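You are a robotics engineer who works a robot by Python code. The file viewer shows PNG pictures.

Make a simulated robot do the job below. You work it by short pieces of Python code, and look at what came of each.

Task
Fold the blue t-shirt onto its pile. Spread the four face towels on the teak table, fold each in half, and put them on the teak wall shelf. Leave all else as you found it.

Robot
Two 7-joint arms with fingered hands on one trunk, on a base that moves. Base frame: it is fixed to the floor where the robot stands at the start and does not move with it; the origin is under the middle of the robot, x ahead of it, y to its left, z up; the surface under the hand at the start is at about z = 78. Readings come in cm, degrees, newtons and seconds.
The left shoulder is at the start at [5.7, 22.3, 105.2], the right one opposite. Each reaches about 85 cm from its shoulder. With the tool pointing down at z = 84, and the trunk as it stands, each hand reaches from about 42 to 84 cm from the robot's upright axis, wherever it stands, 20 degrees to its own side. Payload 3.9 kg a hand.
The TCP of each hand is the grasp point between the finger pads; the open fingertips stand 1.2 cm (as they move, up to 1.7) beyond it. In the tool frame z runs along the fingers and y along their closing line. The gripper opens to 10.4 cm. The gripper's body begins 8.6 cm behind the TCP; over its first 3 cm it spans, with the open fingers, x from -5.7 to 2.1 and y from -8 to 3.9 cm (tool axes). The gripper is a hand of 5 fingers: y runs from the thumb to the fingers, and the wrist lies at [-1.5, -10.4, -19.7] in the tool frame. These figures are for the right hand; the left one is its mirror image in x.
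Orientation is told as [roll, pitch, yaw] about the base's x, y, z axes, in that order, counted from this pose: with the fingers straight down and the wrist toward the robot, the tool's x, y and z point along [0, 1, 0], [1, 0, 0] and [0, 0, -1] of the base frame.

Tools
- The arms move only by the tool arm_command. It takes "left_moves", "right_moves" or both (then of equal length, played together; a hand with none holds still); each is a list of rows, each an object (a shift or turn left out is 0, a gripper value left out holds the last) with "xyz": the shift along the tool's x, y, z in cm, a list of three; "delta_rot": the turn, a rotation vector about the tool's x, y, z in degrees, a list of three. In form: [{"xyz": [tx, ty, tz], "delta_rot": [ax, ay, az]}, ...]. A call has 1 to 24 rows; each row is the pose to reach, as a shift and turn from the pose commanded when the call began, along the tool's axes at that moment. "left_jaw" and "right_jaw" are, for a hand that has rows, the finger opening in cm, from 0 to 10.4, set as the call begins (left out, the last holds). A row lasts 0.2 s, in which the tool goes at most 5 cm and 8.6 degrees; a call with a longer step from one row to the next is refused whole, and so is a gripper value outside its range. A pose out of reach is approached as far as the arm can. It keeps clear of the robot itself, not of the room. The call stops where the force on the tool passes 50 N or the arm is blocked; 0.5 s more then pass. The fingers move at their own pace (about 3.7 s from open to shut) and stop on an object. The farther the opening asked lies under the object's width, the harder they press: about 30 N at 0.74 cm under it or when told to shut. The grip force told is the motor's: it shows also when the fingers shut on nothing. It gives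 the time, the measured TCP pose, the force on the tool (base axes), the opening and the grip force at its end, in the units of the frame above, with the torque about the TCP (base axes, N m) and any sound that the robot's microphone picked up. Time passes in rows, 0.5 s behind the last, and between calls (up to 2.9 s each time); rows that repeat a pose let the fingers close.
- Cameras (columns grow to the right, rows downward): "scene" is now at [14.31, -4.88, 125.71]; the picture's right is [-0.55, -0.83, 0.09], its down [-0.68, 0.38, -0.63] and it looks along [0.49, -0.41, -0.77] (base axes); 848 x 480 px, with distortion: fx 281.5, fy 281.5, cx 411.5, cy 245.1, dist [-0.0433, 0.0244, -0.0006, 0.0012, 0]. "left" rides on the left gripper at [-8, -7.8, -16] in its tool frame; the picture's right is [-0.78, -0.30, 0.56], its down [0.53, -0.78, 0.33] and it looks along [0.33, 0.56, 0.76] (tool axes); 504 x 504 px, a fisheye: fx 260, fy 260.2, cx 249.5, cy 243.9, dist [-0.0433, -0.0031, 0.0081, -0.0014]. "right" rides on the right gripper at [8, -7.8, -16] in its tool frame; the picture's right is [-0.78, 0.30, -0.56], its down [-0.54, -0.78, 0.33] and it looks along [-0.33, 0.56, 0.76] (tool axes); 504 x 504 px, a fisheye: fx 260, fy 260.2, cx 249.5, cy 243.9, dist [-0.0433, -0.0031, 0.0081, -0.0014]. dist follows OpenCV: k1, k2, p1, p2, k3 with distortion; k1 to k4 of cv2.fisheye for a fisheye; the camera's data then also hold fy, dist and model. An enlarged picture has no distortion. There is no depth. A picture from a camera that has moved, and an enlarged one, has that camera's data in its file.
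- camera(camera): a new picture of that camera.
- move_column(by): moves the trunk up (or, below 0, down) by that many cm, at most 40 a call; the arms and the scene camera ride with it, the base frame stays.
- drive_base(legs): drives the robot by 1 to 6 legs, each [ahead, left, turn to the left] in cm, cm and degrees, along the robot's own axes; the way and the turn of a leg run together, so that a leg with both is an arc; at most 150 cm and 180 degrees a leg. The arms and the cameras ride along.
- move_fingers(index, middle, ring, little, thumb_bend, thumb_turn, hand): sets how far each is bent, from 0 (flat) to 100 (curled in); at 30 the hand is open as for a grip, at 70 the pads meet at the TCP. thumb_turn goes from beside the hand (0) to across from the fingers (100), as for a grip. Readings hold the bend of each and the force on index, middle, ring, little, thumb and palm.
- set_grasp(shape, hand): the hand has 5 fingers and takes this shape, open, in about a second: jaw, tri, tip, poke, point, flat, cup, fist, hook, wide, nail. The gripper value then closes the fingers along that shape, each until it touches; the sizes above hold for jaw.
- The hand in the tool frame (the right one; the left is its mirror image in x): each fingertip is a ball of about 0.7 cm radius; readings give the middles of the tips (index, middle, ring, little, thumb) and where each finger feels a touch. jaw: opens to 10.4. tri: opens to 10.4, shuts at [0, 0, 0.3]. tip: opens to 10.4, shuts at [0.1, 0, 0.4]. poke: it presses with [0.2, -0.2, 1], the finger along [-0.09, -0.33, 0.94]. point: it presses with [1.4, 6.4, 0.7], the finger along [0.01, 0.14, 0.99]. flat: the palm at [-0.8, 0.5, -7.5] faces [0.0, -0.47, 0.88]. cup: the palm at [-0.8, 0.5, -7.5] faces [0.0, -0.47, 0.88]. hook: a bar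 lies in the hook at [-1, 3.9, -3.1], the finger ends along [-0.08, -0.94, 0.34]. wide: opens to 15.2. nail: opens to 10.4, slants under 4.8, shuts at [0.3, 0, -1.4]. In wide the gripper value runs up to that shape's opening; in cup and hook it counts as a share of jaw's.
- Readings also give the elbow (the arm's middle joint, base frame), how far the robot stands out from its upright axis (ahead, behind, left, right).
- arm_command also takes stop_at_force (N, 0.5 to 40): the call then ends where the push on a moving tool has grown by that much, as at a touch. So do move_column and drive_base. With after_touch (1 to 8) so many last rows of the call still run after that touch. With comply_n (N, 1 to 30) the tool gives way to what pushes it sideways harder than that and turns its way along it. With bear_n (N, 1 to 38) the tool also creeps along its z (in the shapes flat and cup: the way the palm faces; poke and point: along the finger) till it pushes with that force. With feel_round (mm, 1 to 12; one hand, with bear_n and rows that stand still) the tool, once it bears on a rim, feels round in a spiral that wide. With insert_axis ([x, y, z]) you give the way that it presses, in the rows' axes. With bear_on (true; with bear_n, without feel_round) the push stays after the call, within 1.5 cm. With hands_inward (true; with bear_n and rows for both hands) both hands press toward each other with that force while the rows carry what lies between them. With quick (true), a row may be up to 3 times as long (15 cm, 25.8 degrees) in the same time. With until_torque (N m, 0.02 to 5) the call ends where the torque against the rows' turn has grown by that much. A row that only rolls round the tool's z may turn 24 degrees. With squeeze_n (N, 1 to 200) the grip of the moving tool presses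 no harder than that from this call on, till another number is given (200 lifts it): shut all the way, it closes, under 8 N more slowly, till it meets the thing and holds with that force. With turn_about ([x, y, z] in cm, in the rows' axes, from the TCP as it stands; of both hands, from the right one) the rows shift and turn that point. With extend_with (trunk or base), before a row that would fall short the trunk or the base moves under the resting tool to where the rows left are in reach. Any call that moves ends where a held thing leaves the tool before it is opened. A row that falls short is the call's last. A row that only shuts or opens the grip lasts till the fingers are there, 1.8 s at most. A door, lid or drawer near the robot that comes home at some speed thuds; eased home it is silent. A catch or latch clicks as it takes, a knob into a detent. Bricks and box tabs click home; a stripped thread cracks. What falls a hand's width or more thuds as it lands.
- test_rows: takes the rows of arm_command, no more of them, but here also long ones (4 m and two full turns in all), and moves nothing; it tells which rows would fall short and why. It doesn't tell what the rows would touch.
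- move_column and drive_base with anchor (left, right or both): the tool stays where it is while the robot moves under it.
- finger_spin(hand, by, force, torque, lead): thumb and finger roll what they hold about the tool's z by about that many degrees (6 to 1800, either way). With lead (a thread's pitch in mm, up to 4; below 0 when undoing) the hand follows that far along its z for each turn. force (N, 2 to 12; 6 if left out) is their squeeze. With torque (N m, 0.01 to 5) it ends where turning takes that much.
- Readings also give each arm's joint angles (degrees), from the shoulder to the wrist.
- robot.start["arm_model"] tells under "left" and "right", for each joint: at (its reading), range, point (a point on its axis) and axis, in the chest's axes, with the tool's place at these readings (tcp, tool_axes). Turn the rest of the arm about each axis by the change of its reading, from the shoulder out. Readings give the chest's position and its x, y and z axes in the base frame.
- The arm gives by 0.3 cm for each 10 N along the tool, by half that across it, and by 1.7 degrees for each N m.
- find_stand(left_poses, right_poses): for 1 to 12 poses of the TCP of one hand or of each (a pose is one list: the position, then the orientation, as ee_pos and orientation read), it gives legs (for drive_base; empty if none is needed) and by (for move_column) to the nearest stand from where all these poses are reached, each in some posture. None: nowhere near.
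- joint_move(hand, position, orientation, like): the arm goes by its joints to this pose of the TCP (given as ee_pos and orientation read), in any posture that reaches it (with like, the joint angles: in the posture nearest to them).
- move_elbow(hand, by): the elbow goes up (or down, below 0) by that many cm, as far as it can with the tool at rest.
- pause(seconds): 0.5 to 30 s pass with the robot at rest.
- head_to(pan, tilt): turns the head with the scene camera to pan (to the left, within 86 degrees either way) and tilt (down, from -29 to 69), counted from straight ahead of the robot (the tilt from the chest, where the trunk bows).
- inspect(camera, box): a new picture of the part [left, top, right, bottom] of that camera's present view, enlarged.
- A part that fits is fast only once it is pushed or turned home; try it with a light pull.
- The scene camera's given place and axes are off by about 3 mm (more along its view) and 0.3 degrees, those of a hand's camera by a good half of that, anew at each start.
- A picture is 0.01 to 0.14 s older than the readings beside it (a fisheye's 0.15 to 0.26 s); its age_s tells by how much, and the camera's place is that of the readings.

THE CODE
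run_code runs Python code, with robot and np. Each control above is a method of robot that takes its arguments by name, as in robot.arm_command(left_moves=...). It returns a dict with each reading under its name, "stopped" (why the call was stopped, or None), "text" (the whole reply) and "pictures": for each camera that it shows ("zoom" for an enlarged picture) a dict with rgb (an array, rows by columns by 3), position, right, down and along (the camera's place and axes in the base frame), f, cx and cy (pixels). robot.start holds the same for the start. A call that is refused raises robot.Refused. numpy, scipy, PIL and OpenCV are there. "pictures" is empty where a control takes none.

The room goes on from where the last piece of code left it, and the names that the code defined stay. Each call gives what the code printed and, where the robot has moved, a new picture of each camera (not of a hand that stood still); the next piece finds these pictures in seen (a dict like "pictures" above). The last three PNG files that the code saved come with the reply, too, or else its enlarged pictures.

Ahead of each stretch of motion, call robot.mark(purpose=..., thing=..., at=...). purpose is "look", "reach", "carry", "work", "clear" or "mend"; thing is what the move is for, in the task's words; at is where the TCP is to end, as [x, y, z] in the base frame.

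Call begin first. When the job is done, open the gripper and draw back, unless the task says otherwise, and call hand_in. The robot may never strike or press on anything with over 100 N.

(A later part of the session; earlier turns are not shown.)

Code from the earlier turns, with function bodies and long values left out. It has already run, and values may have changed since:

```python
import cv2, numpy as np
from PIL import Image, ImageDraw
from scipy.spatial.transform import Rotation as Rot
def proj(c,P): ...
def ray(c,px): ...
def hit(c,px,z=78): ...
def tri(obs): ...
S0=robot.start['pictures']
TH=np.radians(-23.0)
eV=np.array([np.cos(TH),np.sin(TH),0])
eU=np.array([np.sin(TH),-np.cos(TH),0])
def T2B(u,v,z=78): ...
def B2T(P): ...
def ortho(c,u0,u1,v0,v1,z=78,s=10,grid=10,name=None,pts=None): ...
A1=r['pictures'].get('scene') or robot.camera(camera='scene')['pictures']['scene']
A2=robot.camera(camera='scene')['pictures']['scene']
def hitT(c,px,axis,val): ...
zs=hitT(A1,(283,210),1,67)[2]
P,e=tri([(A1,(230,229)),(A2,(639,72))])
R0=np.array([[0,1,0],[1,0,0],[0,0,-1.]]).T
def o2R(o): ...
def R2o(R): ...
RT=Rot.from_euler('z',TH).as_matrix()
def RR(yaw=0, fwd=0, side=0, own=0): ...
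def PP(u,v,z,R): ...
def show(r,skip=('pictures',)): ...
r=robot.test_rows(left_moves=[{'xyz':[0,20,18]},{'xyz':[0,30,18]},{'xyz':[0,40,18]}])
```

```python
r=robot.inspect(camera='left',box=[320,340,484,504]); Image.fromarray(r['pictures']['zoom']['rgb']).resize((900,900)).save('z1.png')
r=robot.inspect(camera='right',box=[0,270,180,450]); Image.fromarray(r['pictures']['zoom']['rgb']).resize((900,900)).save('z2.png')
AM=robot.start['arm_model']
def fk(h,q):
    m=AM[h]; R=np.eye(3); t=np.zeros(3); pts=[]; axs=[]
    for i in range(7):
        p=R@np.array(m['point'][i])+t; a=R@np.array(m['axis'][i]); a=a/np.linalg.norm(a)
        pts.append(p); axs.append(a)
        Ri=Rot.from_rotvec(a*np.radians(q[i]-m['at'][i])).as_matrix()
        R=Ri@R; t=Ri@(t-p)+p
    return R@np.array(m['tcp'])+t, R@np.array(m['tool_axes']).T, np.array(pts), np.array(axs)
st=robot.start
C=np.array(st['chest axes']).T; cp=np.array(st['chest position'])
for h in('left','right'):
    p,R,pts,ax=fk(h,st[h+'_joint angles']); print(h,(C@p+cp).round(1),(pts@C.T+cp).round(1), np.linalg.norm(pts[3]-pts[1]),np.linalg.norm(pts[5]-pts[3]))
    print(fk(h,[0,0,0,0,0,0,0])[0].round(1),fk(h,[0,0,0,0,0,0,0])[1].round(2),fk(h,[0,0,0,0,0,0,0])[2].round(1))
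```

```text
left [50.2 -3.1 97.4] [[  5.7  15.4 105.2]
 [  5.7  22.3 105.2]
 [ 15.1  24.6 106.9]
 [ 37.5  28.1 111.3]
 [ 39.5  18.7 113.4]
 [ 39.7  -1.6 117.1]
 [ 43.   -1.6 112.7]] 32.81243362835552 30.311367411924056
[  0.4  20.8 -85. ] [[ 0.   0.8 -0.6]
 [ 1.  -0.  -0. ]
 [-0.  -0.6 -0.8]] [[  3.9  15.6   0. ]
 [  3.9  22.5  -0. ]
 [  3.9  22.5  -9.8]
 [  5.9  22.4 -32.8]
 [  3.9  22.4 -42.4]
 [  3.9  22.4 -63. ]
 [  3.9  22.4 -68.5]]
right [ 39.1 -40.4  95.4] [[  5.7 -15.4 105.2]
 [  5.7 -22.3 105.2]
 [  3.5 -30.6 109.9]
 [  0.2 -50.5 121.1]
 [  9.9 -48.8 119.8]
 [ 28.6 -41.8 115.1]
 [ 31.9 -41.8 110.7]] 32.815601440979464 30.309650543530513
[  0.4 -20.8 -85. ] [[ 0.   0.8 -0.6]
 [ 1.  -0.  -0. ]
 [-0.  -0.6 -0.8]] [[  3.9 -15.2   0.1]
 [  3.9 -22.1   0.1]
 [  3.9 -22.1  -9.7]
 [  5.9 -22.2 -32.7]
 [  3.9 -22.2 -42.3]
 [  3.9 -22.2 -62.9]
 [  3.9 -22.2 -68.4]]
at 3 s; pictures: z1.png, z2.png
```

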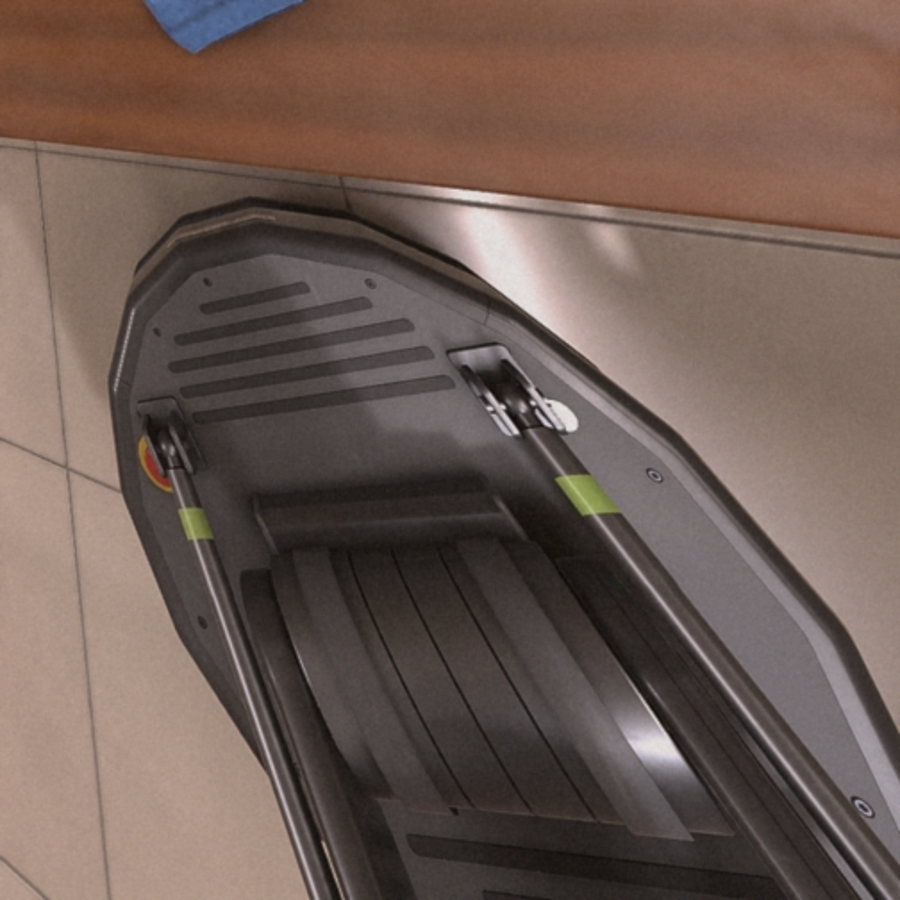

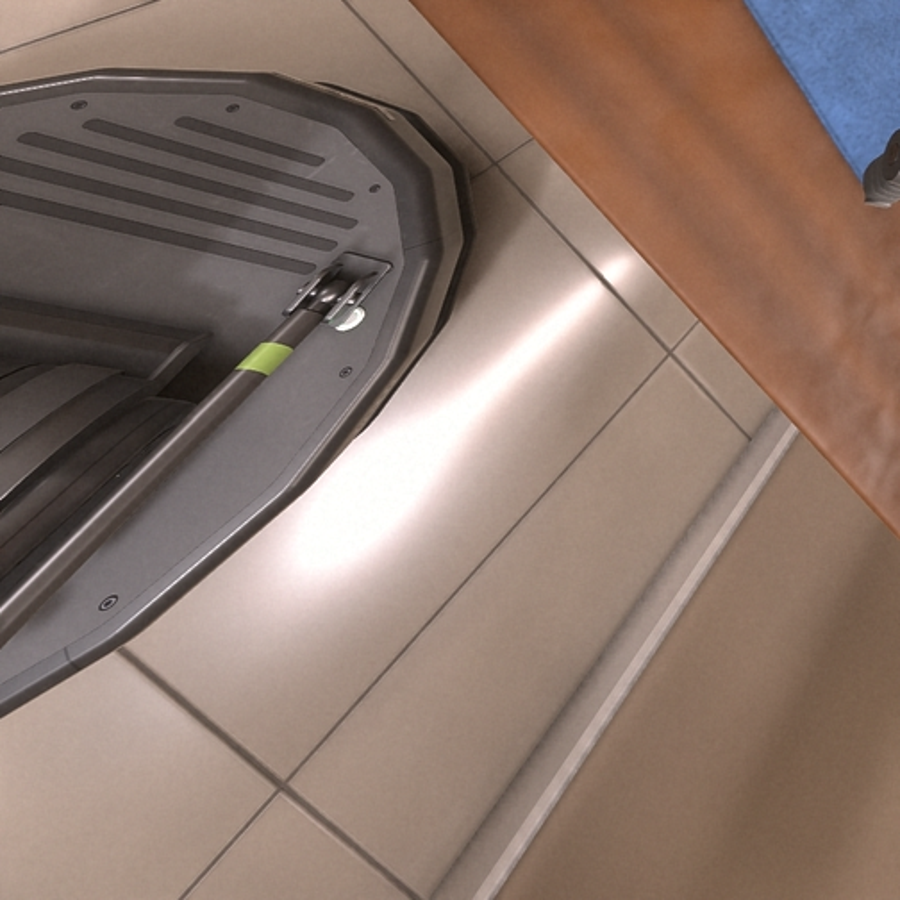

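```python
from scipy.optimize import least_squares
def chest_at(u,v,hd=0,dz=0,tilt=9.58,dx=1.8):
    Rz=Rot.from_euler('z',TH+np.radians(hd)).as_matrix()
    return T2B(u,v,105.76+dz)+Rz@np.array([dx,-0.3,0]), Rz@Rot.from_euler('y',tilt,degrees=True).as_matrix()
def rodr(a,t):
    K=np.array([[0,-a[2],a[1]],[a[2],0,-a[0]],[-a[1],a[0],0]]); return np.eye(3)+np.sin(t)*K+(1-np.cos(t))*K@K
AMn={h:dict(p=np.array(AM[h]['point']),a=np.array(AM[h]['axis'])/np.linalg.norm(AM[h]['axis'],axis=1)[:,None],at=np.array(AM[h]['at']),lo=np.array(AM[h]['range'])[:,0],hi=np.array(AM[h]['range'])[:,1],tcp=np.array(AM[h]['tcp']),R=Rot.from_matrix(np.array(AM[h]['tool_axes']).T).as_matrix()) for h in AM}
def fk(h,q):
    m=AMn[h]; R=np.eye(3); t=np.zeros(3); pts=np.zeros((7,3)); axs=np.zeros((7,3))
    for i in range(7):
        p=R@m['p'][i]+t; a=R@m['a'][i]; pts[i]=p; axs[i]=a
        Ri=rodr(a,np.radians(q[i]-m['at'][i])); R=Ri@R; t=Ri@(t-p)+p
    return R@m['tcp']+t,R@m['R'],pts,axs
def ik(h,P,R,chest,q0=None,it=150,null=True):
    cp,C=chest; P=C.T@(np.asarray(P)-cp); R=C.T@R; m=AMn[h]
    q=np.array(q0 if q0 is not None else [30,35,-30,90,40,-20,20],float); mid=(m['lo']+m['hi'])/2; half=(m['hi']-m['lo'])/2
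    for k in range(it):
        p,Rc,pts,ax=fk(h,q)
        e=np.r_[P-p,20*Rot.from_matrix(R@Rc.T).as_rotvec()]
        J=np.r_[np.cross(ax,p-pts).T,20*ax.T]
        Ji=J.T@np.linalg.inv(J@J.T+2*np.eye(6)); dq=Ji@e
        if null and k<it-20:
            x=(q-mid)/half; dq+=(np.eye(7)-np.linalg.pinv(J)@J)@(-0.3*x**3)
        n=np.abs(dq).max(); dq*=min(1,0.25/max(n,1e-9))
        q=np.clip(q+np.degrees(dq),m['lo']+2,m['hi']-2)
    p,Rc,pts,ax=fk(h,q)
    return dict(q=q,err=np.linalg.norm(P-p),aerr=np.degrees(Rot.from_matrix(R@Rc.T).magnitude()),elbow=B2T(C@pts[3]+cp),wrist=B2T(C@pts[5]+cp),marg=np.minimum(q-m['lo'],m['hi']-q).min())
def chk(h,u,v,z,R,chest,q0=None):
    s=ik(h,T2B(u,v,z),R,chest,q0 if q0 is not None else st[h+'_joint angles'])
    print(h,(u,v,z),'err %.1f %.1f'%(s['err'],s['aerr']),'q',s['q'].round(0),'elb',s['elbow'].round(0),'wr',s['wrist'].round(0),'marg %.0f'%s['marg']); return s
for dz in (0,15):
  for vb in (-34,-26,-18):
    ch=chest_at(37,vb,0,dz); print('--',dz,vb)
    chk('left',19,9,79,RR(-5),ch); chk('right',54,13,79,RR(-5),ch); chk('left',23,42,82,RR(-5,-25),ch)
    chk('left',25,59,79,RR(-5),ch); chk('left',22,28,82,RR(-5,30),ch)
```

```text
-- 0 -34
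left (19, 9, 79) err 0.0 0.0 q [ 67.  57. -69. 135.  39. -83.  68.] elb [-12. -12.  95.] wr [17. -1. 99.] marg 9
right (54, 13, 79) err 0.0 0.0 q [-54. 141.  44. 127.  47. -60. 109.] elb [ 79.  -4. 116.] wr [55.  2. 99.] marg 6
left (23, 42, 82) err 3.5 9.0 q [ 92.   2. -48.  21.  46. -75.   9.] elb [ 15.   4. 102.] wr [ 20.  34. 104.] marg 19
left (25, 59, 79) err 13.2 10.2 q [ 89.   3. -97.  18.  80. -32.  21.] elb [15.  4. 99.] wr [21. 33. 93.] marg 16
left (22, 28, 82) err 0.0 0.0 q [ 47.  32. -41. 110.   3. -65.  45.] elb [ -1. -10.  83.] wr [20.  9. 94.] marg 34
-- 0 -26
left (19, 9, 79) err 5.5 8.7 q [ 59.  62. -67. 142.  34. -90.  75.] elb [-13.  -7.  95.] wr [15.  3. 97.] marg 2
right (54, 13, 79) err 0.3 0.4 q [-54. 139.  43. 142.  41. -70. 119.] elb [ 80.   3. 116.] wr [55.  3. 99.] marg 2
left (23, 42, 82) err 0.0 0.0 q [ 91.   8. -62.  32.  61. -85.  16.] elb [ 12.  12. 101.] wr [ 21.  41. 104.] marg 30
left (25, 59, 79) err 4.8 7.7 q [ 89.   2. -71.  20.  57. -43.  18.] elb [ 15.  12. 100.] wr [22. 41. 97.] marg 18
left (22, 28, 82) err 0.0 0.0 q [ 34.  33. -36. 127.  -2. -73.  43.] elb [-2. -7. 80.] wr [20.  9. 94.] marg 17
-- 0 -18
left (19, 9, 79) err 18.1 28.7 q [ 36.  74. -56. 142.  22. -94.  79.] elb [-16.  -7.  96.] wr [10.  8. 92.] marg 2
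right (54, 13, 79) err 11.9 16.7 q [-54. 137.  41. 142.  35. -82. 129.] elb [ 81.  11. 115.] wr [56. 11. 98.] marg 2
left (23, 42, 82) err 0.0 0.0 q [ 91.  27. -76.  71.  74. -86.  38.] elb [  2.  17. 101.] wr [ 21.  41. 104.] marg 29
left (25, 59, 79) err 0.0 0.0 q [ 85.   4. -54.  30.  42. -58.  17.] elb [14. 20. 98.] wr [23. 49. 99.] marg 27
left (22, 28, 82) err 0.0 0.0 q [ 19.  29. -30. 141.  -9. -78.  37.] elb [-0. -6. 77.] wr [20.  9. 94.] marg 3
-- 15 -34
left (19, 9, 79) err 0.0 0.0 q [ 27.  45. -48. 121.  14. -72.  53.] elb [ -7. -20.  97.] wr [17. -1. 99.] marg 23
right (54, 13, 79) err 9.7 10.9 q [-64. 145.  34. 116.  23. -56. 130.] elb [ 77.  -2. 126.] wr [ 58.   5. 104.] marg 2
left (23, 42, 82) err 5.8 8.0 q [ 81.   3. -64.  18.  58. -60.  11.] elb [ 15.   3. 110.] wr [ 20.  32. 104.] marg 16
left (25, 59, 79) err 15.2 12.7 q [  77.   -3. -105.    4.   90.  -18.   14.] elb [ 18.   2. 107.] wr [20. 30. 96.] marg 2
left (22, 28, 82) err 0.0 0.0 q [ 31.  24. -38.  94. -15. -44.  49.] elb [  2. -16.  92.] wr [20.  9. 94.] marg 47
-- 15 -26
left (19, 9, 79) err 0.0 0.0 q [ 11.  48. -43. 133.   4. -74.  56.] elb [ -8. -18.  97.] wr [17. -1. 99.] marg 11
right (54, 13, 79) err 10.1 12.3 q [-64. 145.  30. 129.  16. -69. 140.] elb [ 77.   6. 126.] wr [ 57.   5. 104.] marg 2
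left (23, 42, 82) err 0.3 0.8 q [ 82.  -3. -40.   7.  39. -65.   3.] elb [ 18.  11. 112.] wr [ 21.  40. 104.] marg 5
left (25, 59, 79) err 9.3 7.2 q [ 77.  -6. -92.   4.  85. -24.   7.] elb [ 20.  10. 108.] wr [23. 38. 96.] marg 2
left (22, 28, 82) err 0.0 0.0 q [ 18.  27. -35. 109. -20. -48.  50.] elb [  1. -14.  91.] wr [20.  9. 94.] marg 35
-- 15 -18
left (19, 9, 79) err 0.4 0.5 q [ -5.  51. -43. 142.  -9. -74.  60.] elb [-10. -16.  99.] wr [17. -1. 98.] marg 2
right (54, 13, 79) err 0.0 0.0 q [ -5.  32. -34. 138. -11. -82.  50.] elb [ 76. -18.  92.] wr [55.  2. 99.] marg 6
left (23, 42, 82) err 0.0 0.0 q [ 73.  22. -69.  62.  59. -76.  33.] elb [  4.  16. 107.] wr [ 21.  41. 104.] marg 39
left (25, 59, 79) err 1.9 1.5 q [ 78.  -5. -67.   4.  58. -32.   9.] elb [ 20.  18. 109.] wr [23. 46. 98.] marg 2
left (22, 28, 82) err 0.0 0.0 q [  4.  30. -34. 122. -28. -50.  52.] elb [ -0. -13.  91.] wr [20.  9. 94.] marg 22
at 3 s; pictures: none, as the robot has not moved
```

```python
from scipy.spatial.transform import Slerp
from scipy.interpolate import PchipInterpolator
LAST=dict(robot.start)
def upd(r):
    for k,v in r.items():
        if k not in('pictures','text'): LAST[k]=v
    return r
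def cur(h): return np.array(LAST[h+'_ee_pos'],float), o2R(LAST[h+'_orientation'])
def curT(h): return B2T(cur(h)[0])
def rep(r=None,hs=('left','right')):
    if r is not None and r.get('stopped'): print('STOPPED:',r['stopped'])
    if r is not None:
        for l in r['text'].split('\n'):
            if not (l.startswith(('left_','right_','time_s','trunk travel','robot x','stands out','chest ','head pan'))) and l.strip(): print('  |',l)
    for h in hs:
        P,R=cur(h); Rt=RT.T@R
        print(h,'T',B2T(P).round(2),'ori',Rot.from_matrix(Rt@R0.T).as_euler('xyz',degrees=True).round(0),'F',LAST[h+'_ft_force'],'w',LAST[h+'_gripper_width'],'gf',LAST[h+'_finger_force'],'ff',LAST[h+'_finger forces'],'elb',B2T(LAST[h+'_elbow']).round(0),'q',np.round(LAST[h+'_joint angles']))
    b=LAST['robot x, y, heading']; print('base',B2T([b[0],b[1],0])[:2].round(1),round(b[2]-np.degrees(TH),1),'chest',B2T(LAST['chest position']).round(1),'t',LAST['time_s'])
def path(h,wps,ts,smooth=True):
    P0,R0_=cur(h); Ps=[P0]+[w[0] for w in wps]; Rs=[R0_]+[w[1] for w in wps]
    f=PchipInterpolator(ts,np.array(Ps)) if (smooth and len(Ps)>2) else (lambda t: np.array([np.interp(t,ts,np.array(Ps)[:,i]) for i in range(3)]).T)
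    s=Slerp(ts,Rot.from_matrix(np.array(Rs)))
    return f,s
def plan(left=None,right=None,v=4.0,w=7.0,ease=True,smooth=True,hold=0):
    W={h:[(T2B(*x[:3]),x[3]) for x in wp] for h,wp in(('left',left),('right',right)) if wp}
    n=len(next(iter(W.values()))); seg=np.zeros(n)
    for h,wp in W.items():
        assert len(wp)==n
        p,R=cur(h)
        for i,(P,Rn) in enumerate(wp):
            seg[i]=max(seg[i],np.linalg.norm(P-p)/v,np.degrees(Rot.from_matrix(R.T@Rn).magnitude())/w,1e-3); p,R=P,Rn
    ts=np.r_[0,np.cumsum(seg)]; F={h:path(h,wp,ts,smooth) for h,wp in W.items()}
    N=max(1,int(np.ceil(ts[-1]*(1.15 if ease else 1))))
    while True:
        x=np.arange(1,N+1)/N
        if ease and N>3: x=x-0.45*np.sin(2*np.pi*x)/(2*np.pi)*min(1,8/N)
        t=np.clip(x*ts[-1],0,ts[-1]); out={h:(np.array(f(t)).reshape(-1,3),s(t).as_matrix()) for h,(f,s) in F.items()}; ok=True
        for h,(P,R) in out.items():
            p,R_=cur(h); Pa=np.r_[[p],P]; Ra=Rot.from_matrix(np.r_[[R_],R])
            if np.linalg.norm(np.diff(Pa,axis=0),axis=1).max()>4.8 or np.degrees((Ra[:-1].inv()*Ra[1:]).magnitude()).max()>8.3: ok=False
        if ok: break
        N+=1
    if hold: out={h:(np.r_[P,[P[-1]]*hold],np.r_[R,[R[-1]]*hold]) for h,(P,R) in out.items()}
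    return out
def rows(h,P,R):
    p,R_=cur(h)
    return [{'xyz':[float(a) for a in R_.T@(Pi-p)],'delta_rot':[float(a) for a in Rot.from_matrix(R_.T@Ri).as_rotvec(degrees=True)]} for Pi,Ri in zip(P,R)]
def test(left=None,right=None,**k):
    out=plan(left,right,**k); N=len(next(iter(out.values()))[0]); idx=np.unique(np.round(np.linspace(0,N-1,min(N,24))).astype(int))
    r=robot.test_rows(**{h+'_moves':rows(h,P[idx],R[idx]) for h,(P,R) in out.items()})
    print('N',N,[l for l in r['text'].split('\n') if 'fingertips' not in l]); return not any('fall short' in k for k in r)
PICS={}
def go(left=None,right=None,v=4.0,w=7.0,ease=True,smooth=True,hold=0,quiet=False,**kw):
    out=plan(left,right,v,w,ease,smooth,hold); N=len(next(iter(out.values()))[0]); nc=int(np.ceil(N/24))
    for idx in np.array_split(np.arange(N),nc):
        r=upd(robot.arm_command(**{h+'_moves':rows(h,P[idx],R[idx]) for h,(P,R) in out.items()},**kw))
        PICS.update(r['pictures'])
        if r['stopped']: break
    if not quiet: rep(r,tuple(out))
    return r
def mark(p,thing,u,v,z): robot.mark(purpose=p,thing=thing,at=[round(float(a),1) for a in T2B(u,v,z)])
def cam(n='scene'): return robot.camera(camera=n)['pictures'][n]
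def zoom(n,box,name=None,size=None):
    c=robot.inspect(camera=n,box=[int(round(b)) for b in box])['pictures']['zoom']
    if name:
        im=Image.fromarray(c['rgb']); (im.resize((int(im.width*size),int(im.height*size)),Image.LANCZOS) if size else im).save(name)
    return c
robot.mark(purpose='reach',thing='blue t-shirt',at=[42,18,92])
r=upd(robot.move_column(by=15)); rep(r); print(LAST['chest axes'],LAST['chest position'],LAST['stands out'],LAST['trunk travel left (down, up)'])
Rb=o2R([0,0,-5])
Lp=list(B2T([42,21,93]))+[Rb]; Rp=list(B2T([43,-21,93]))+[Rb]
test([Lp],[Rp])
```

```text
left T [  8.14   9.16 112.17] ori [ 0. -0. 23.] F [0.0, -0.1, 0.2] w 10.37 gf 0.0 ff [0.0, 0.0, 0.0, 0.0, 0.0, 0.0] elb [-11. -17. 118.] q [  84.    7.  -61.   93.   44. -108.   66.]
right T [ 46.73  13.53 110.12] ori [-0.  0. 23.] F [0.1, 0.3, -0.1] w 10.37 gf 0.1 ff [0.0, 0.0, 0.1, 0.0, 0.0, 0.1] elb [ 74. -16. 127.] q [ 21. 100.  -9. 121.  85. -63.  32.]
base [ 24.4 -38.4] 23.1 chest [ 25.9 -40.5 121.2] t 5.6
[[0.9998, 0.0001, -0.0179], [0.0, 1.0, 0.0021], [0.0179, -0.0021, 0.9998]] [-2.39, -0.26, 121.17] [58.0, 35.0, 31.0, 62.0] [-32.6, 6.6]
N 10 ['every row is in reach']
at 6 s; pictures: scene, right, left
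```

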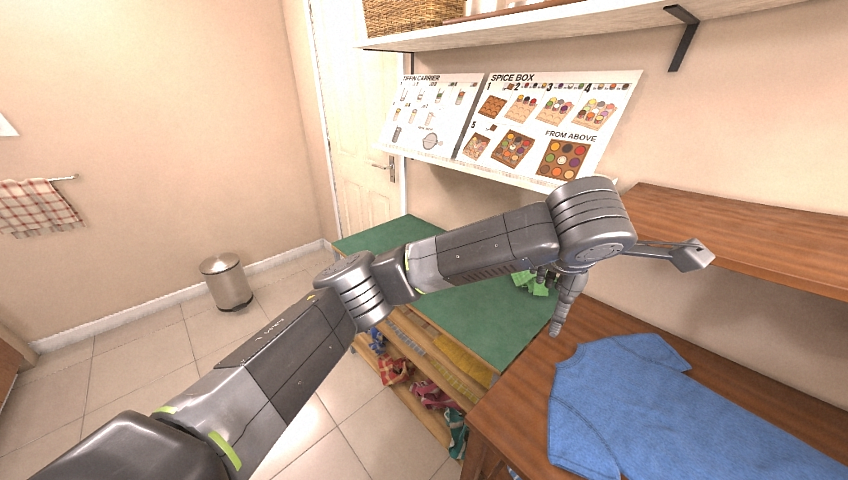

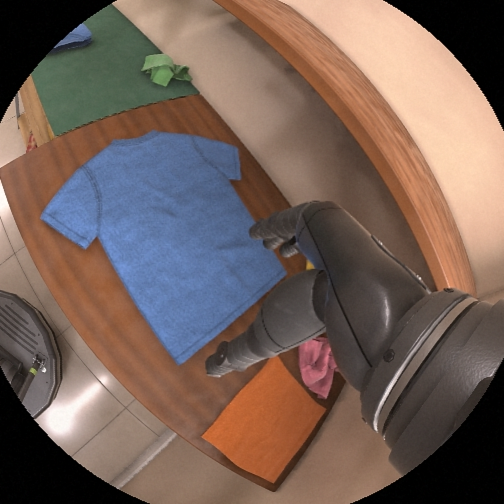

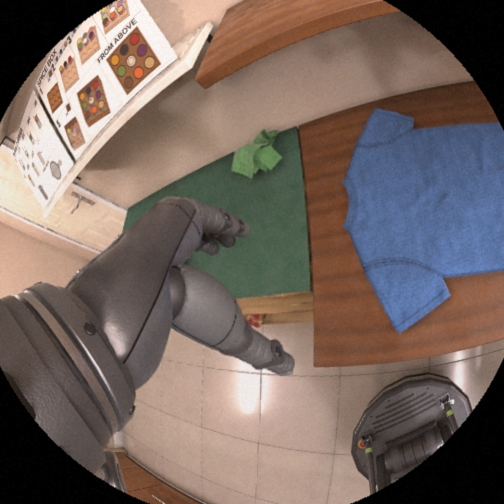

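```python
B1=dict(seen)
Lp=list(B2T([40,20,90]))+[Rb]; Rp=list(B2T([41,-19,90]))+[Rb]
robot.mark(purpose='reach',thing='blue t-shirt',at=[40,20,90])
r=go([Lp],[Rp],left_jaw=5,right_jaw=5)
print(LAST['left_fingertips'],LAST['right_fingertips'])
B2=dict(PICS)
ortho(B2['scene'],-110,30,0,80,z=77.5,s=10,name='o.png')
```

```text
| left joints allow a turn about the tool's z of: [230.0, -100.0]
  | right joints allow a turn about the tool's z of: [10.0, -120.0]
left T [-9.3  -9.53 90.19] ori [ 0.  0. 18.] F [0.2, -0.3, 0.4] w 5.01 gf 0.0 ff [0.1, 0.1, 0.0, 0.0, 0.0, 0.1] elb [-27. -43. 110.] q [ 54.  60. -72. 130.  33. -75.  67.]
right T [26.08  6.75 90.27] ori [ 0. -0. 18.] F [-0.4, 0.1, 0.0] w 4.99 gf 0.1 ff [0.0, 0.0, 0.1, 0.0, 0.0, 0.0] elb [ 53.   2. 130.] q [-66. 141.  37. 129.  35. -59. 117.]
base [ 24.4 -38.4] 23.1 chest [ 25.7 -40.6 121.1] t 8.8
[[-0.64, 3.19, 0.45], [1.09, 3.23, 0.37], [2.66, 3.27, 0.02], [4.29, 3.42, -1.16], [0.04, -3.27, 0.28]] [[0.58, 3.22, 0.36], [-1.09, 3.3, 0.45], [-2.69, 3.2, 0.01], [-4.3, 3.5, -1.26], [0.03, -3.28, 0.22]]
Traceback (most recent call last):
  File "code11", line 8, in <module>
    ortho(B2['scene'],-110,30,0,80,z=77.5,s=10,name='o.png')
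          ~~^^^^^^^^^
KeyError: 'scene'
at 9 s; pictures: scene, right, left
```

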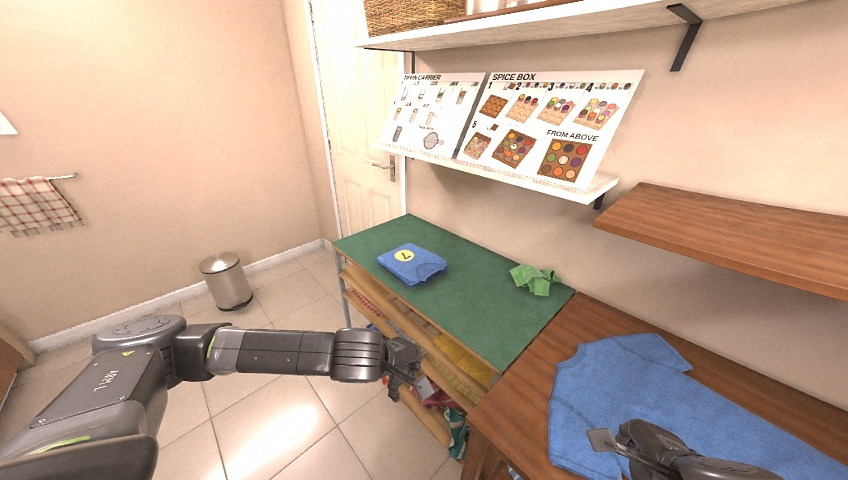

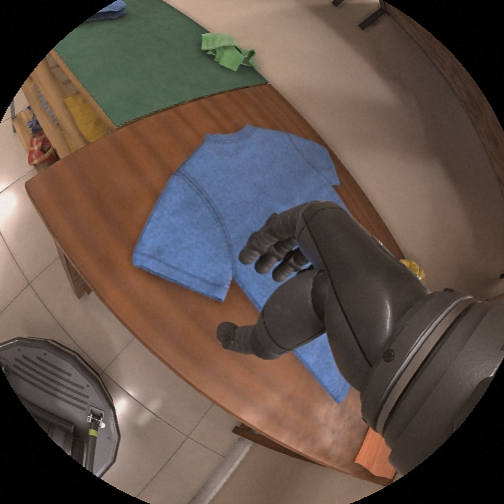

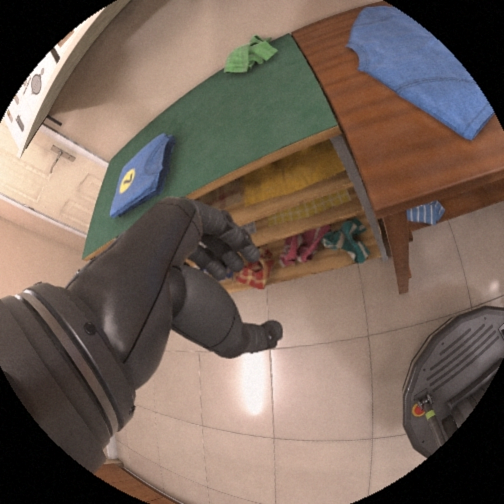

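```python
B2=dict(seen)
Z1=zoom('scene',[350,225,480,300],'z1.png',1.5)
Z2=zoom('left',[85,120,195,230],'z2.png',2)
Z3=zoom('scene',[485,245,590,310],'z3.png')
print(Z1['rgb'].shape,Z2['rgb'].shape)
```

```text
(482, 848, 3) (504, 504, 3)
at 9 s; pictures: z1.png, z2.png, z3.png
```

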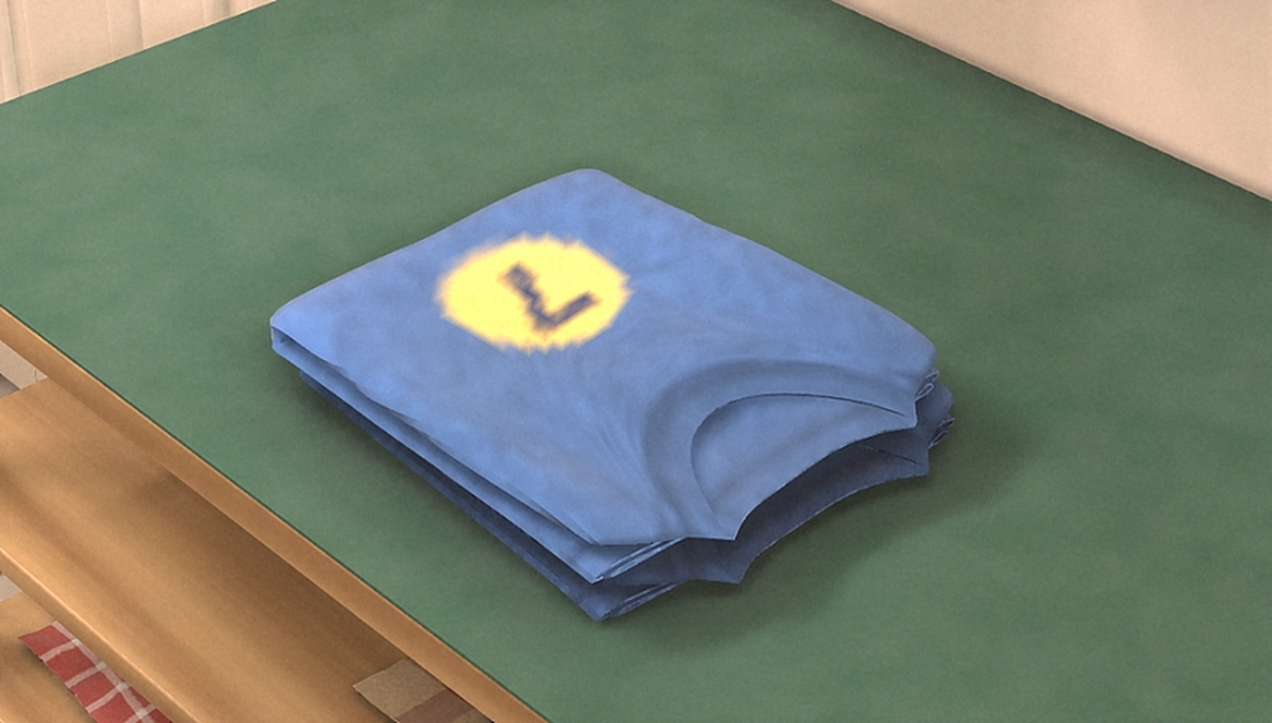

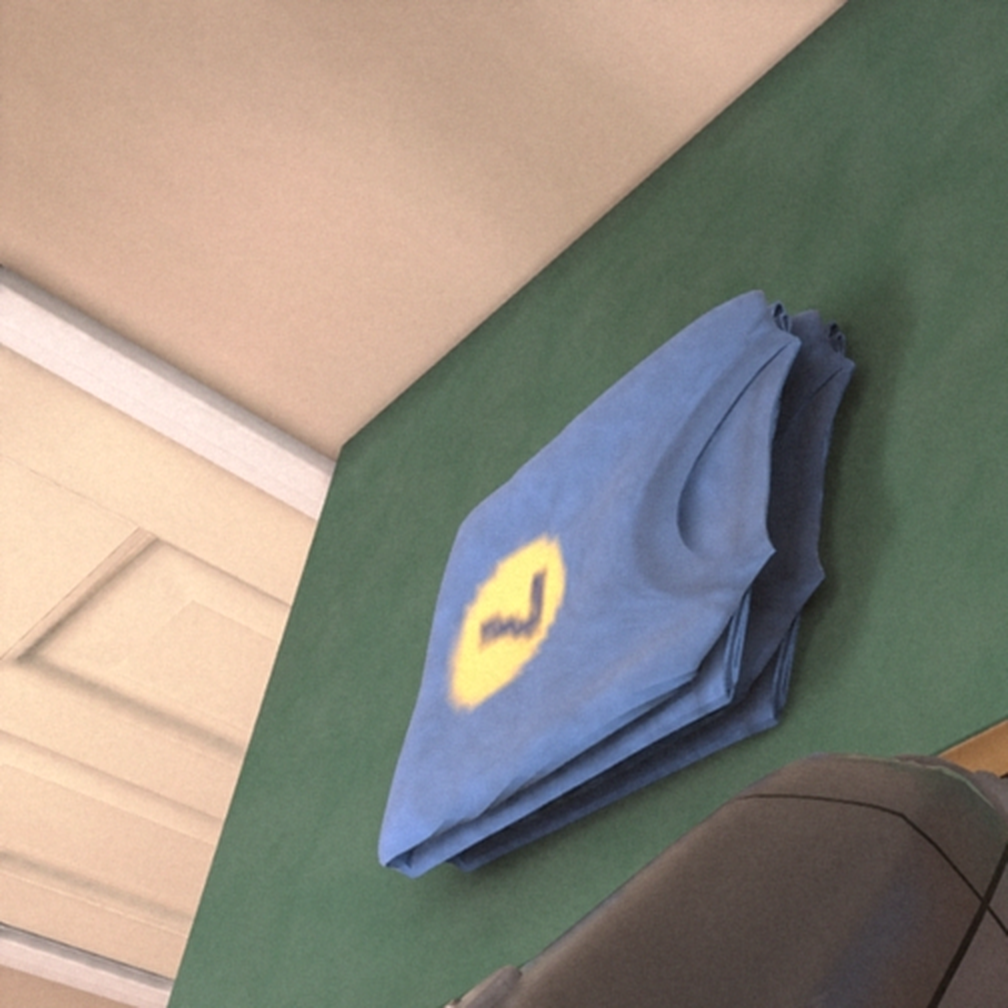

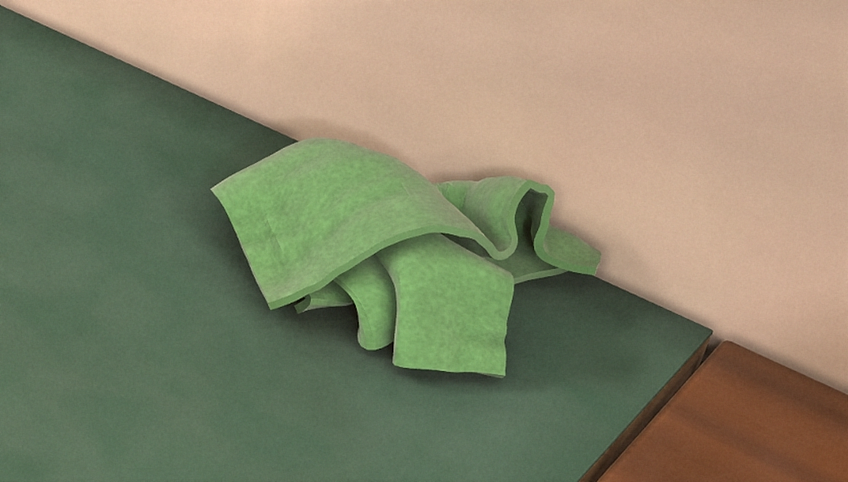

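```python
def triT(obs):
    P,e=tri([(c,np.array(p,float)) for c,p in obs]); return B2T(P).round(1),np.round(e,1)
for n,a,b in [('neck near',(735,540),(775,552)),('neck far',(916,427),(799,343)),('low neck near',(741,582),(824,578)),('corner NL',(272,322),(380,858)),('corner FL',(592,168),(466,517)),('hem near',(597,582),(733,698)),('low hem near',(598,620),(779,722)),('sh far',(935,350),(760,291)),('print',(535,293),(508,622))]:
    print(n,triT([(Z1,np.array(a)/1.5),(Z2,np.array(b)/2)]))
ortho(Z1,-80,-35,15,55,z=81,s=20,grid=5,name='o.png')
im=ortho(B1['right'],0,100,0,70,z=77.7,s=12,grid=5,name='o2.png')
```

```text
neck near (array([-38.4,  25.1,  81.1]), array([5.3, 4.3]))
neck far (array([-38.4,  35.2,  81.3]), array([3.9, 3.1]))
low neck near (array([-38.1,  25.2,  79.2]), array([4.9, 3.9]))
corner NL (array([-62. ,  21.2,  81.4]), array([8.9, 7. ]))
corner FL (array([-61.8,  39.3,  81.6]), array([7.7, 5.9]))
hem near (array([-40.8,  20.4,  80.3]), array([6.6, 5.4]))
low hem near (array([-40.8,  20.5,  78.4]), array([7.1, 5.7]))
sh far (array([-41.2,  39.5,  81.6]), array([5.4, 4.3]))
print (array([-56.1,  30.7,  81.2]), array([6.5, 5.1]))
at 9 s; pictures: o.png, o2.png
```

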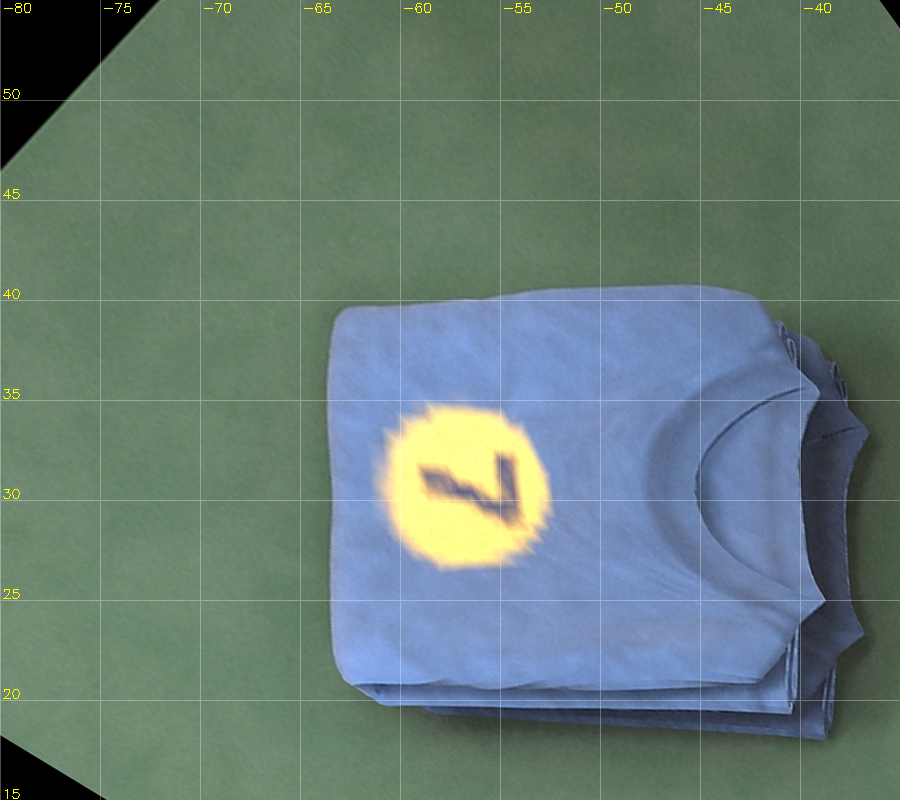

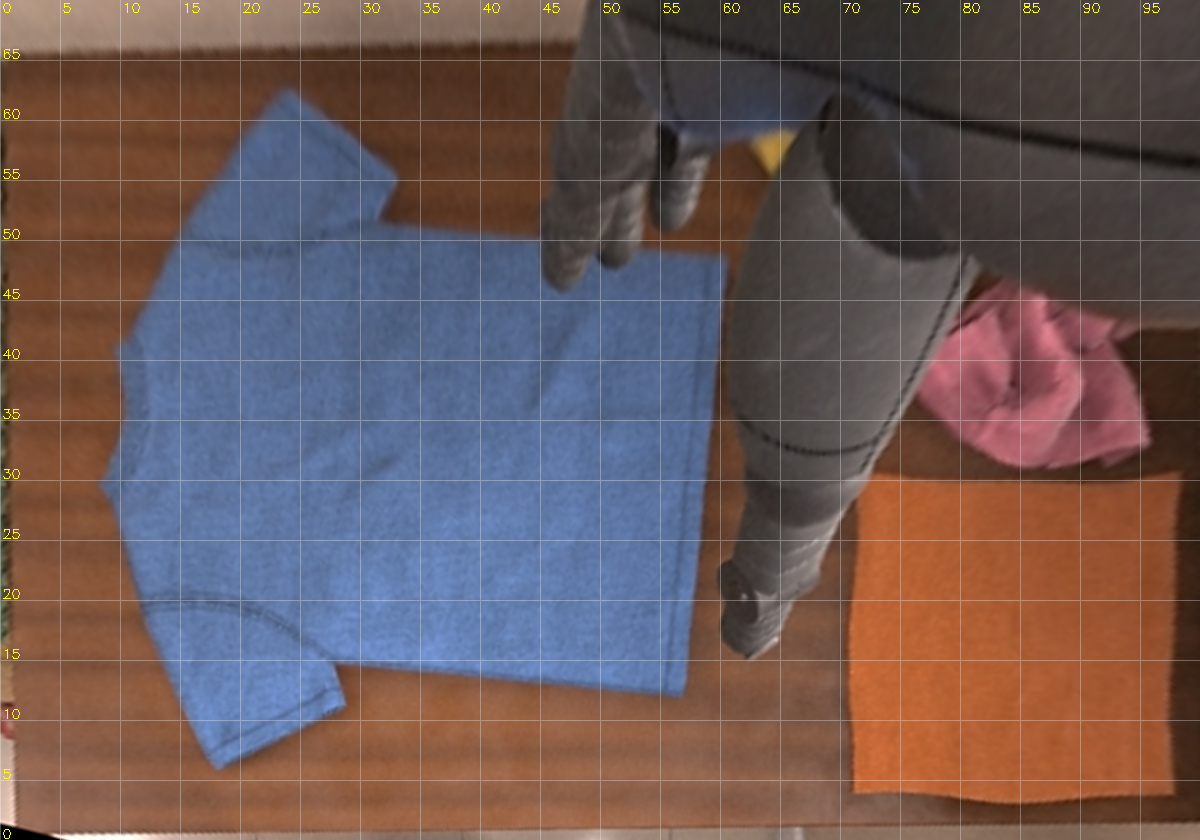

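```python
def baseT():
    b=LAST['robot x, y, heading']; p=B2T([b[0],b[1],0]); return p[0],p[1],b[2]-np.degrees(TH)
def leg(u,v,hd=0,frm=None):
    u0,v0,h0=frm or baseT(); a=np.radians(h0); d=np.array([v-v0,-(u-u0)])
    d=np.array([[np.cos(a),np.sin(a)],[-np.sin(a),np.cos(a)]])@d
    t=np.radians(hd-h0)
    if abs(t)>1e-4:
        M=np.array([[np.sin(t)/t,-(1-np.cos(t))/t],[(1-np.cos(t))/t,np.sin(t)/t]]); d=np.linalg.solve(M,d)
    return [float(d[0]),float(d[1]),float(hd-h0)]
def drive(u,v,hd=0,**k):
    r=upd(robot.drive_base(legs=[leg(u,v,hd)],**k)); rep(r); return r
mark('reach','blue t-shirt',53,15,90)
r=upd(robot.move_elbow(hand='right',by=-24)); rep(r,('right',))
print(leg(37,-24))
r=drive(37,-24)
r=upd(robot.head_to(pan=0,tilt=55))
```

```text
| right hand out of reach, approached as far as the arm can: row 1
right T [26.09  6.75 90.27] ori [ 0. -0. 18.] F [-0.4, 0.2, 0.1] w 4.99 gf 0.1 ff [0.1, 0.0, 0.0, 0.0, 0.0, 0.1] elb [ 53.   2. 130.] q [-66. 141.  37. 129.  35. -59. 117.]
base [ 24.4 -38.4] 23.1 chest [ 25.7 -40.6 121.1] t 9.3
[11.68233587777753, -15.375570768685833, -23.1]
left T [17.26 15.98 90.19] ori [ 0.  0. -5.] F [0.2, -0.3, 0.3] w 5.01 gf 0.1 ff [0.0, 0.0, 0.0, 0.0, 0.1, 0.0] elb [-12.  -8. 110.] q [ 54.  60. -72. 130.  33. -75.  67.]
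right T [56.26 16.94 90.25] ori [ 0. -0. -5.] F [-0.4, -0.1, 0.2] w 4.99 gf 0.1 ff [0.0, 0.0, 0.1, 0.0, 0.0, 0.1] elb [ 79.   2. 130.] q [-66. 140.  37. 129.  35. -59. 117.]
base [ 37.1 -24.1] -0.2 chest [ 37.2 -26.4 121.1] t 11.4
at 13 s; pictures: scene, right, left
```

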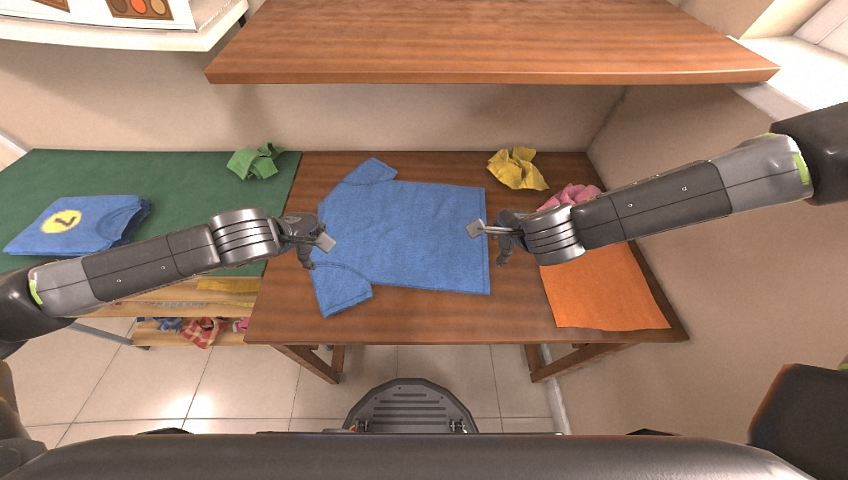

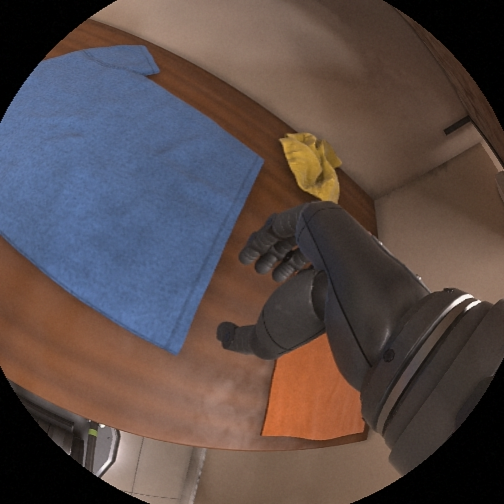

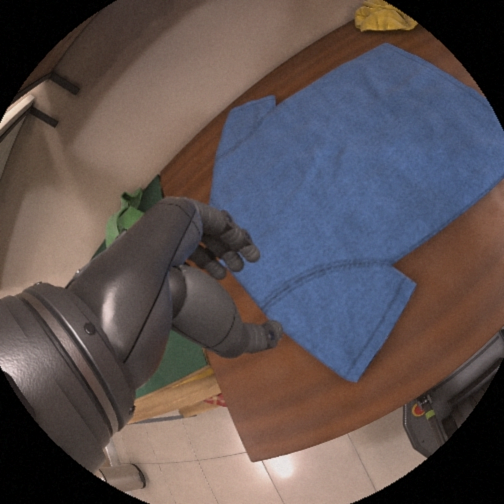

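```python
C0=dict(seen)
def opp(c,u0,u1,v0,v1,z=77.7,s=12,grid=5,name='o.png',n='scene',pts=None):
    px=proj(c,T2B(np.array([u0,u1,u0,u1,(u0+u1)/2,(u0+u1)/2]),np.array([v0,v0,v1,v1,v0,v1]),z)); H,W=c['rgb'].shape[:2]
    b=[max(0,px[:,0].min()-3),max(0,px[:,1].min()-3),min(W,px[:,0].max()+3),min(H,px[:,1].max()+3)]
    zc=zoom(n,b); ortho(zc,u0,u1,v0,v1,z=z,s=s,grid=grid,name=name,pts=pts); return zc
zc=opp(C0['scene'],-5,105,-5,70,z=77.7,s=13)
Zs=zoom('scene',[600,0,848,200],'z1.png')
print(triT([(C0['scene'],(779,68)),(A1,(644,256))]),triT([(C0['scene'],(205,72)),(A1,(234,236)),(B2['scene'],(594,220))]))
print('FR table',triT([(C0['scene'],(690,338)),(S0['scene'],(689,270)),(B1['right'],(275,491))]))
print('FL table',triT([(C0['scene'],(243,340)),(S0['scene'],(223,329)),(C0['left'],(252,462)),(B2['right'],(25,186))]))
print('hem',triT([(C0['scene'],(490,295)),(C0['right'],(177,354)),(S0['scene'],(505,249))]))
print('sleeve',triT([(C0['scene'],(324,318)),(C0['left'],(355,381)),(S0['scene'],(328,289))]))
for px in [(742,75),(790,100),(820,118)]: print([hitT(C0['scene'],px,2,z).round(1) for z in (112,115,118)])
for px in [(612,266),(700,297),(848,349)]: print([hitT(A1,px,2,z).round(1) for z in (112,115,118)])
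```

```text
(array([ 96.5,  32.4, 118.7]), array([0.9, 0.7])) (array([  4.5,  30.3, 119.6]), array([3.5, 1.8, 2.2]))
FR table (array([103.5,   1.5,  74.8]), array([3.5, 1.2, 2.2]))
FL table (array([-0.5,  0.5, 76.6]), array([3. , 1.5, 0.4, 6.5]))
hem (array([56.8, 11.7, 76.9]), array([1.5, 1.8, 0.6]))
sleeve (array([17.1,  5.9, 77.3]), array([2.3, 3.5, 0.9]))
[array([106.2,  45. , 112. ]), array([ 99.1,  38.6, 115. ]), array([ 91.9,  32.2, 118. ])]
[array([107.5,  34.7, 112. ]), array([100.2,  29.4, 115. ]), array([ 92.9,  24.1, 118. ])]
[array([107.4,  28.6, 112. ]), array([100.1,  23.9, 115. ]), array([ 92.8,  19.2, 118. ])]
[array([102.8,  45.7, 112. ]), array([ 90.6,  35.4, 115. ]), array([ 78.4,  25. , 118. ])]
[array([102.4,  22.6, 112. ]), array([ 90.3,  15.8, 115. ]), array([ 78.1,   9. , 118. ])]
[array([100.5,   4.1, 112. ]), array([8.86e+01, 1.00e-01, 1.15e+02]), array([ 76.8,  -3.8, 118. ])]
at 13 s; pictures: o.png, z1.png
```

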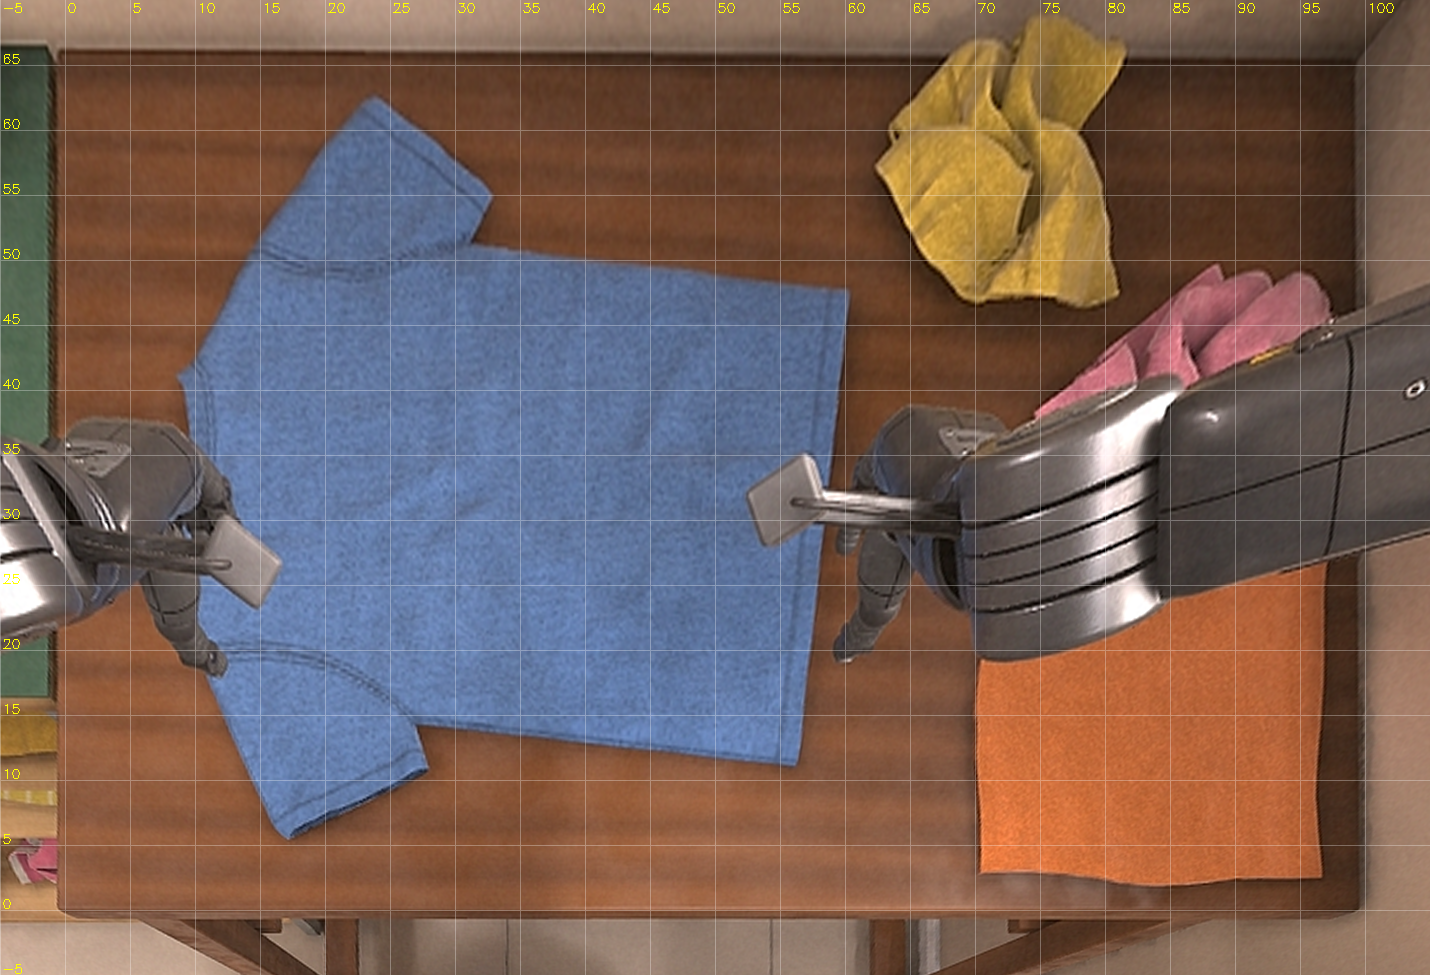

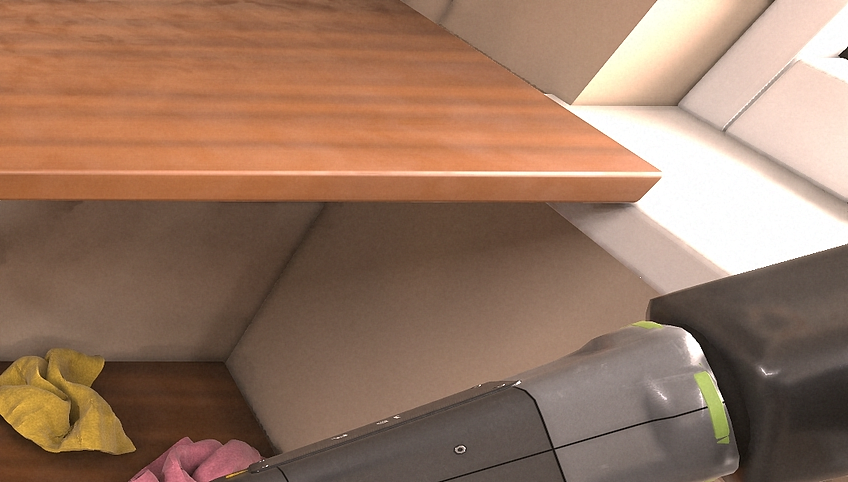

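```python
def chestnow(): return np.array(LAST['chest position'],float), np.array(LAST['chest axes'],float).T
mark('reach','blue t-shirt',53,14,89)
r=drive(29,-24)
ch=chestnow()
s=chk('right',53,14.2,89,RR(-5.5),ch,[20,35,-40,125,0,-72,55])
q0=np.array(LAST['right_joint angles'])
for t in np.linspace(0,1,9):
    p,R,pts,ax=fk('right',q0+(s['q']-q0)*t); print(B2T(ch[1]@p+ch[0]).round(0),B2T(ch[1]@pts[3]+ch[0]).round(0))
```

```text
left T [ 8.87 15.83 90.2 ] ori [ 0.  0. -5.] F [0.1, -0.2, 0.4] w 5.01 gf 0.0 ff [0.1, 0.1, 0.1, 0.0, 0.0, 0.1] elb [-21.  -8. 111.] q [ 54.  60. -72. 130.  33. -74.  67.]
right T [47.86 16.98 90.31] ori [ 0. -0. -5.] F [0.2, 0.0, 0.2] w 4.99 gf 0.1 ff [0.1, 0.0, 0.0, 0.0, 0.0, 0.0] elb [ 71.   2. 130.] q [-66. 140.  37. 129.  35. -59. 117.]
base [ 29.1 -23.9] 0.0 chest [ 29.  -26.4 121.1] t 14.5
right (53, 14.2, 89) err 0.0 0.0 q [ 35.  62. -54. 133.  27. -79.  69.] elb [ 79. -12. 108.] wr [ 53.   4. 109.] marg 11
[48. 17. 90.] [ 71.   2. 130.]
[59. 19. 94.] [ 75.  -4. 132.]
[67. 17. 96.] [ 79. -10. 133.]
[73. 15. 97.] [ 82. -15. 131.]
[75. 12. 95.] [ 83. -19. 126.]
[73. 11. 92.] [ 84. -21. 121.]
[68. 11. 90.] [ 83. -20. 116.]
[61. 13. 88.] [ 82. -17. 111.]
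[53. 14. 89.] [ 79. -12. 108.]
at 15 s; pictures: scene, right, left
```

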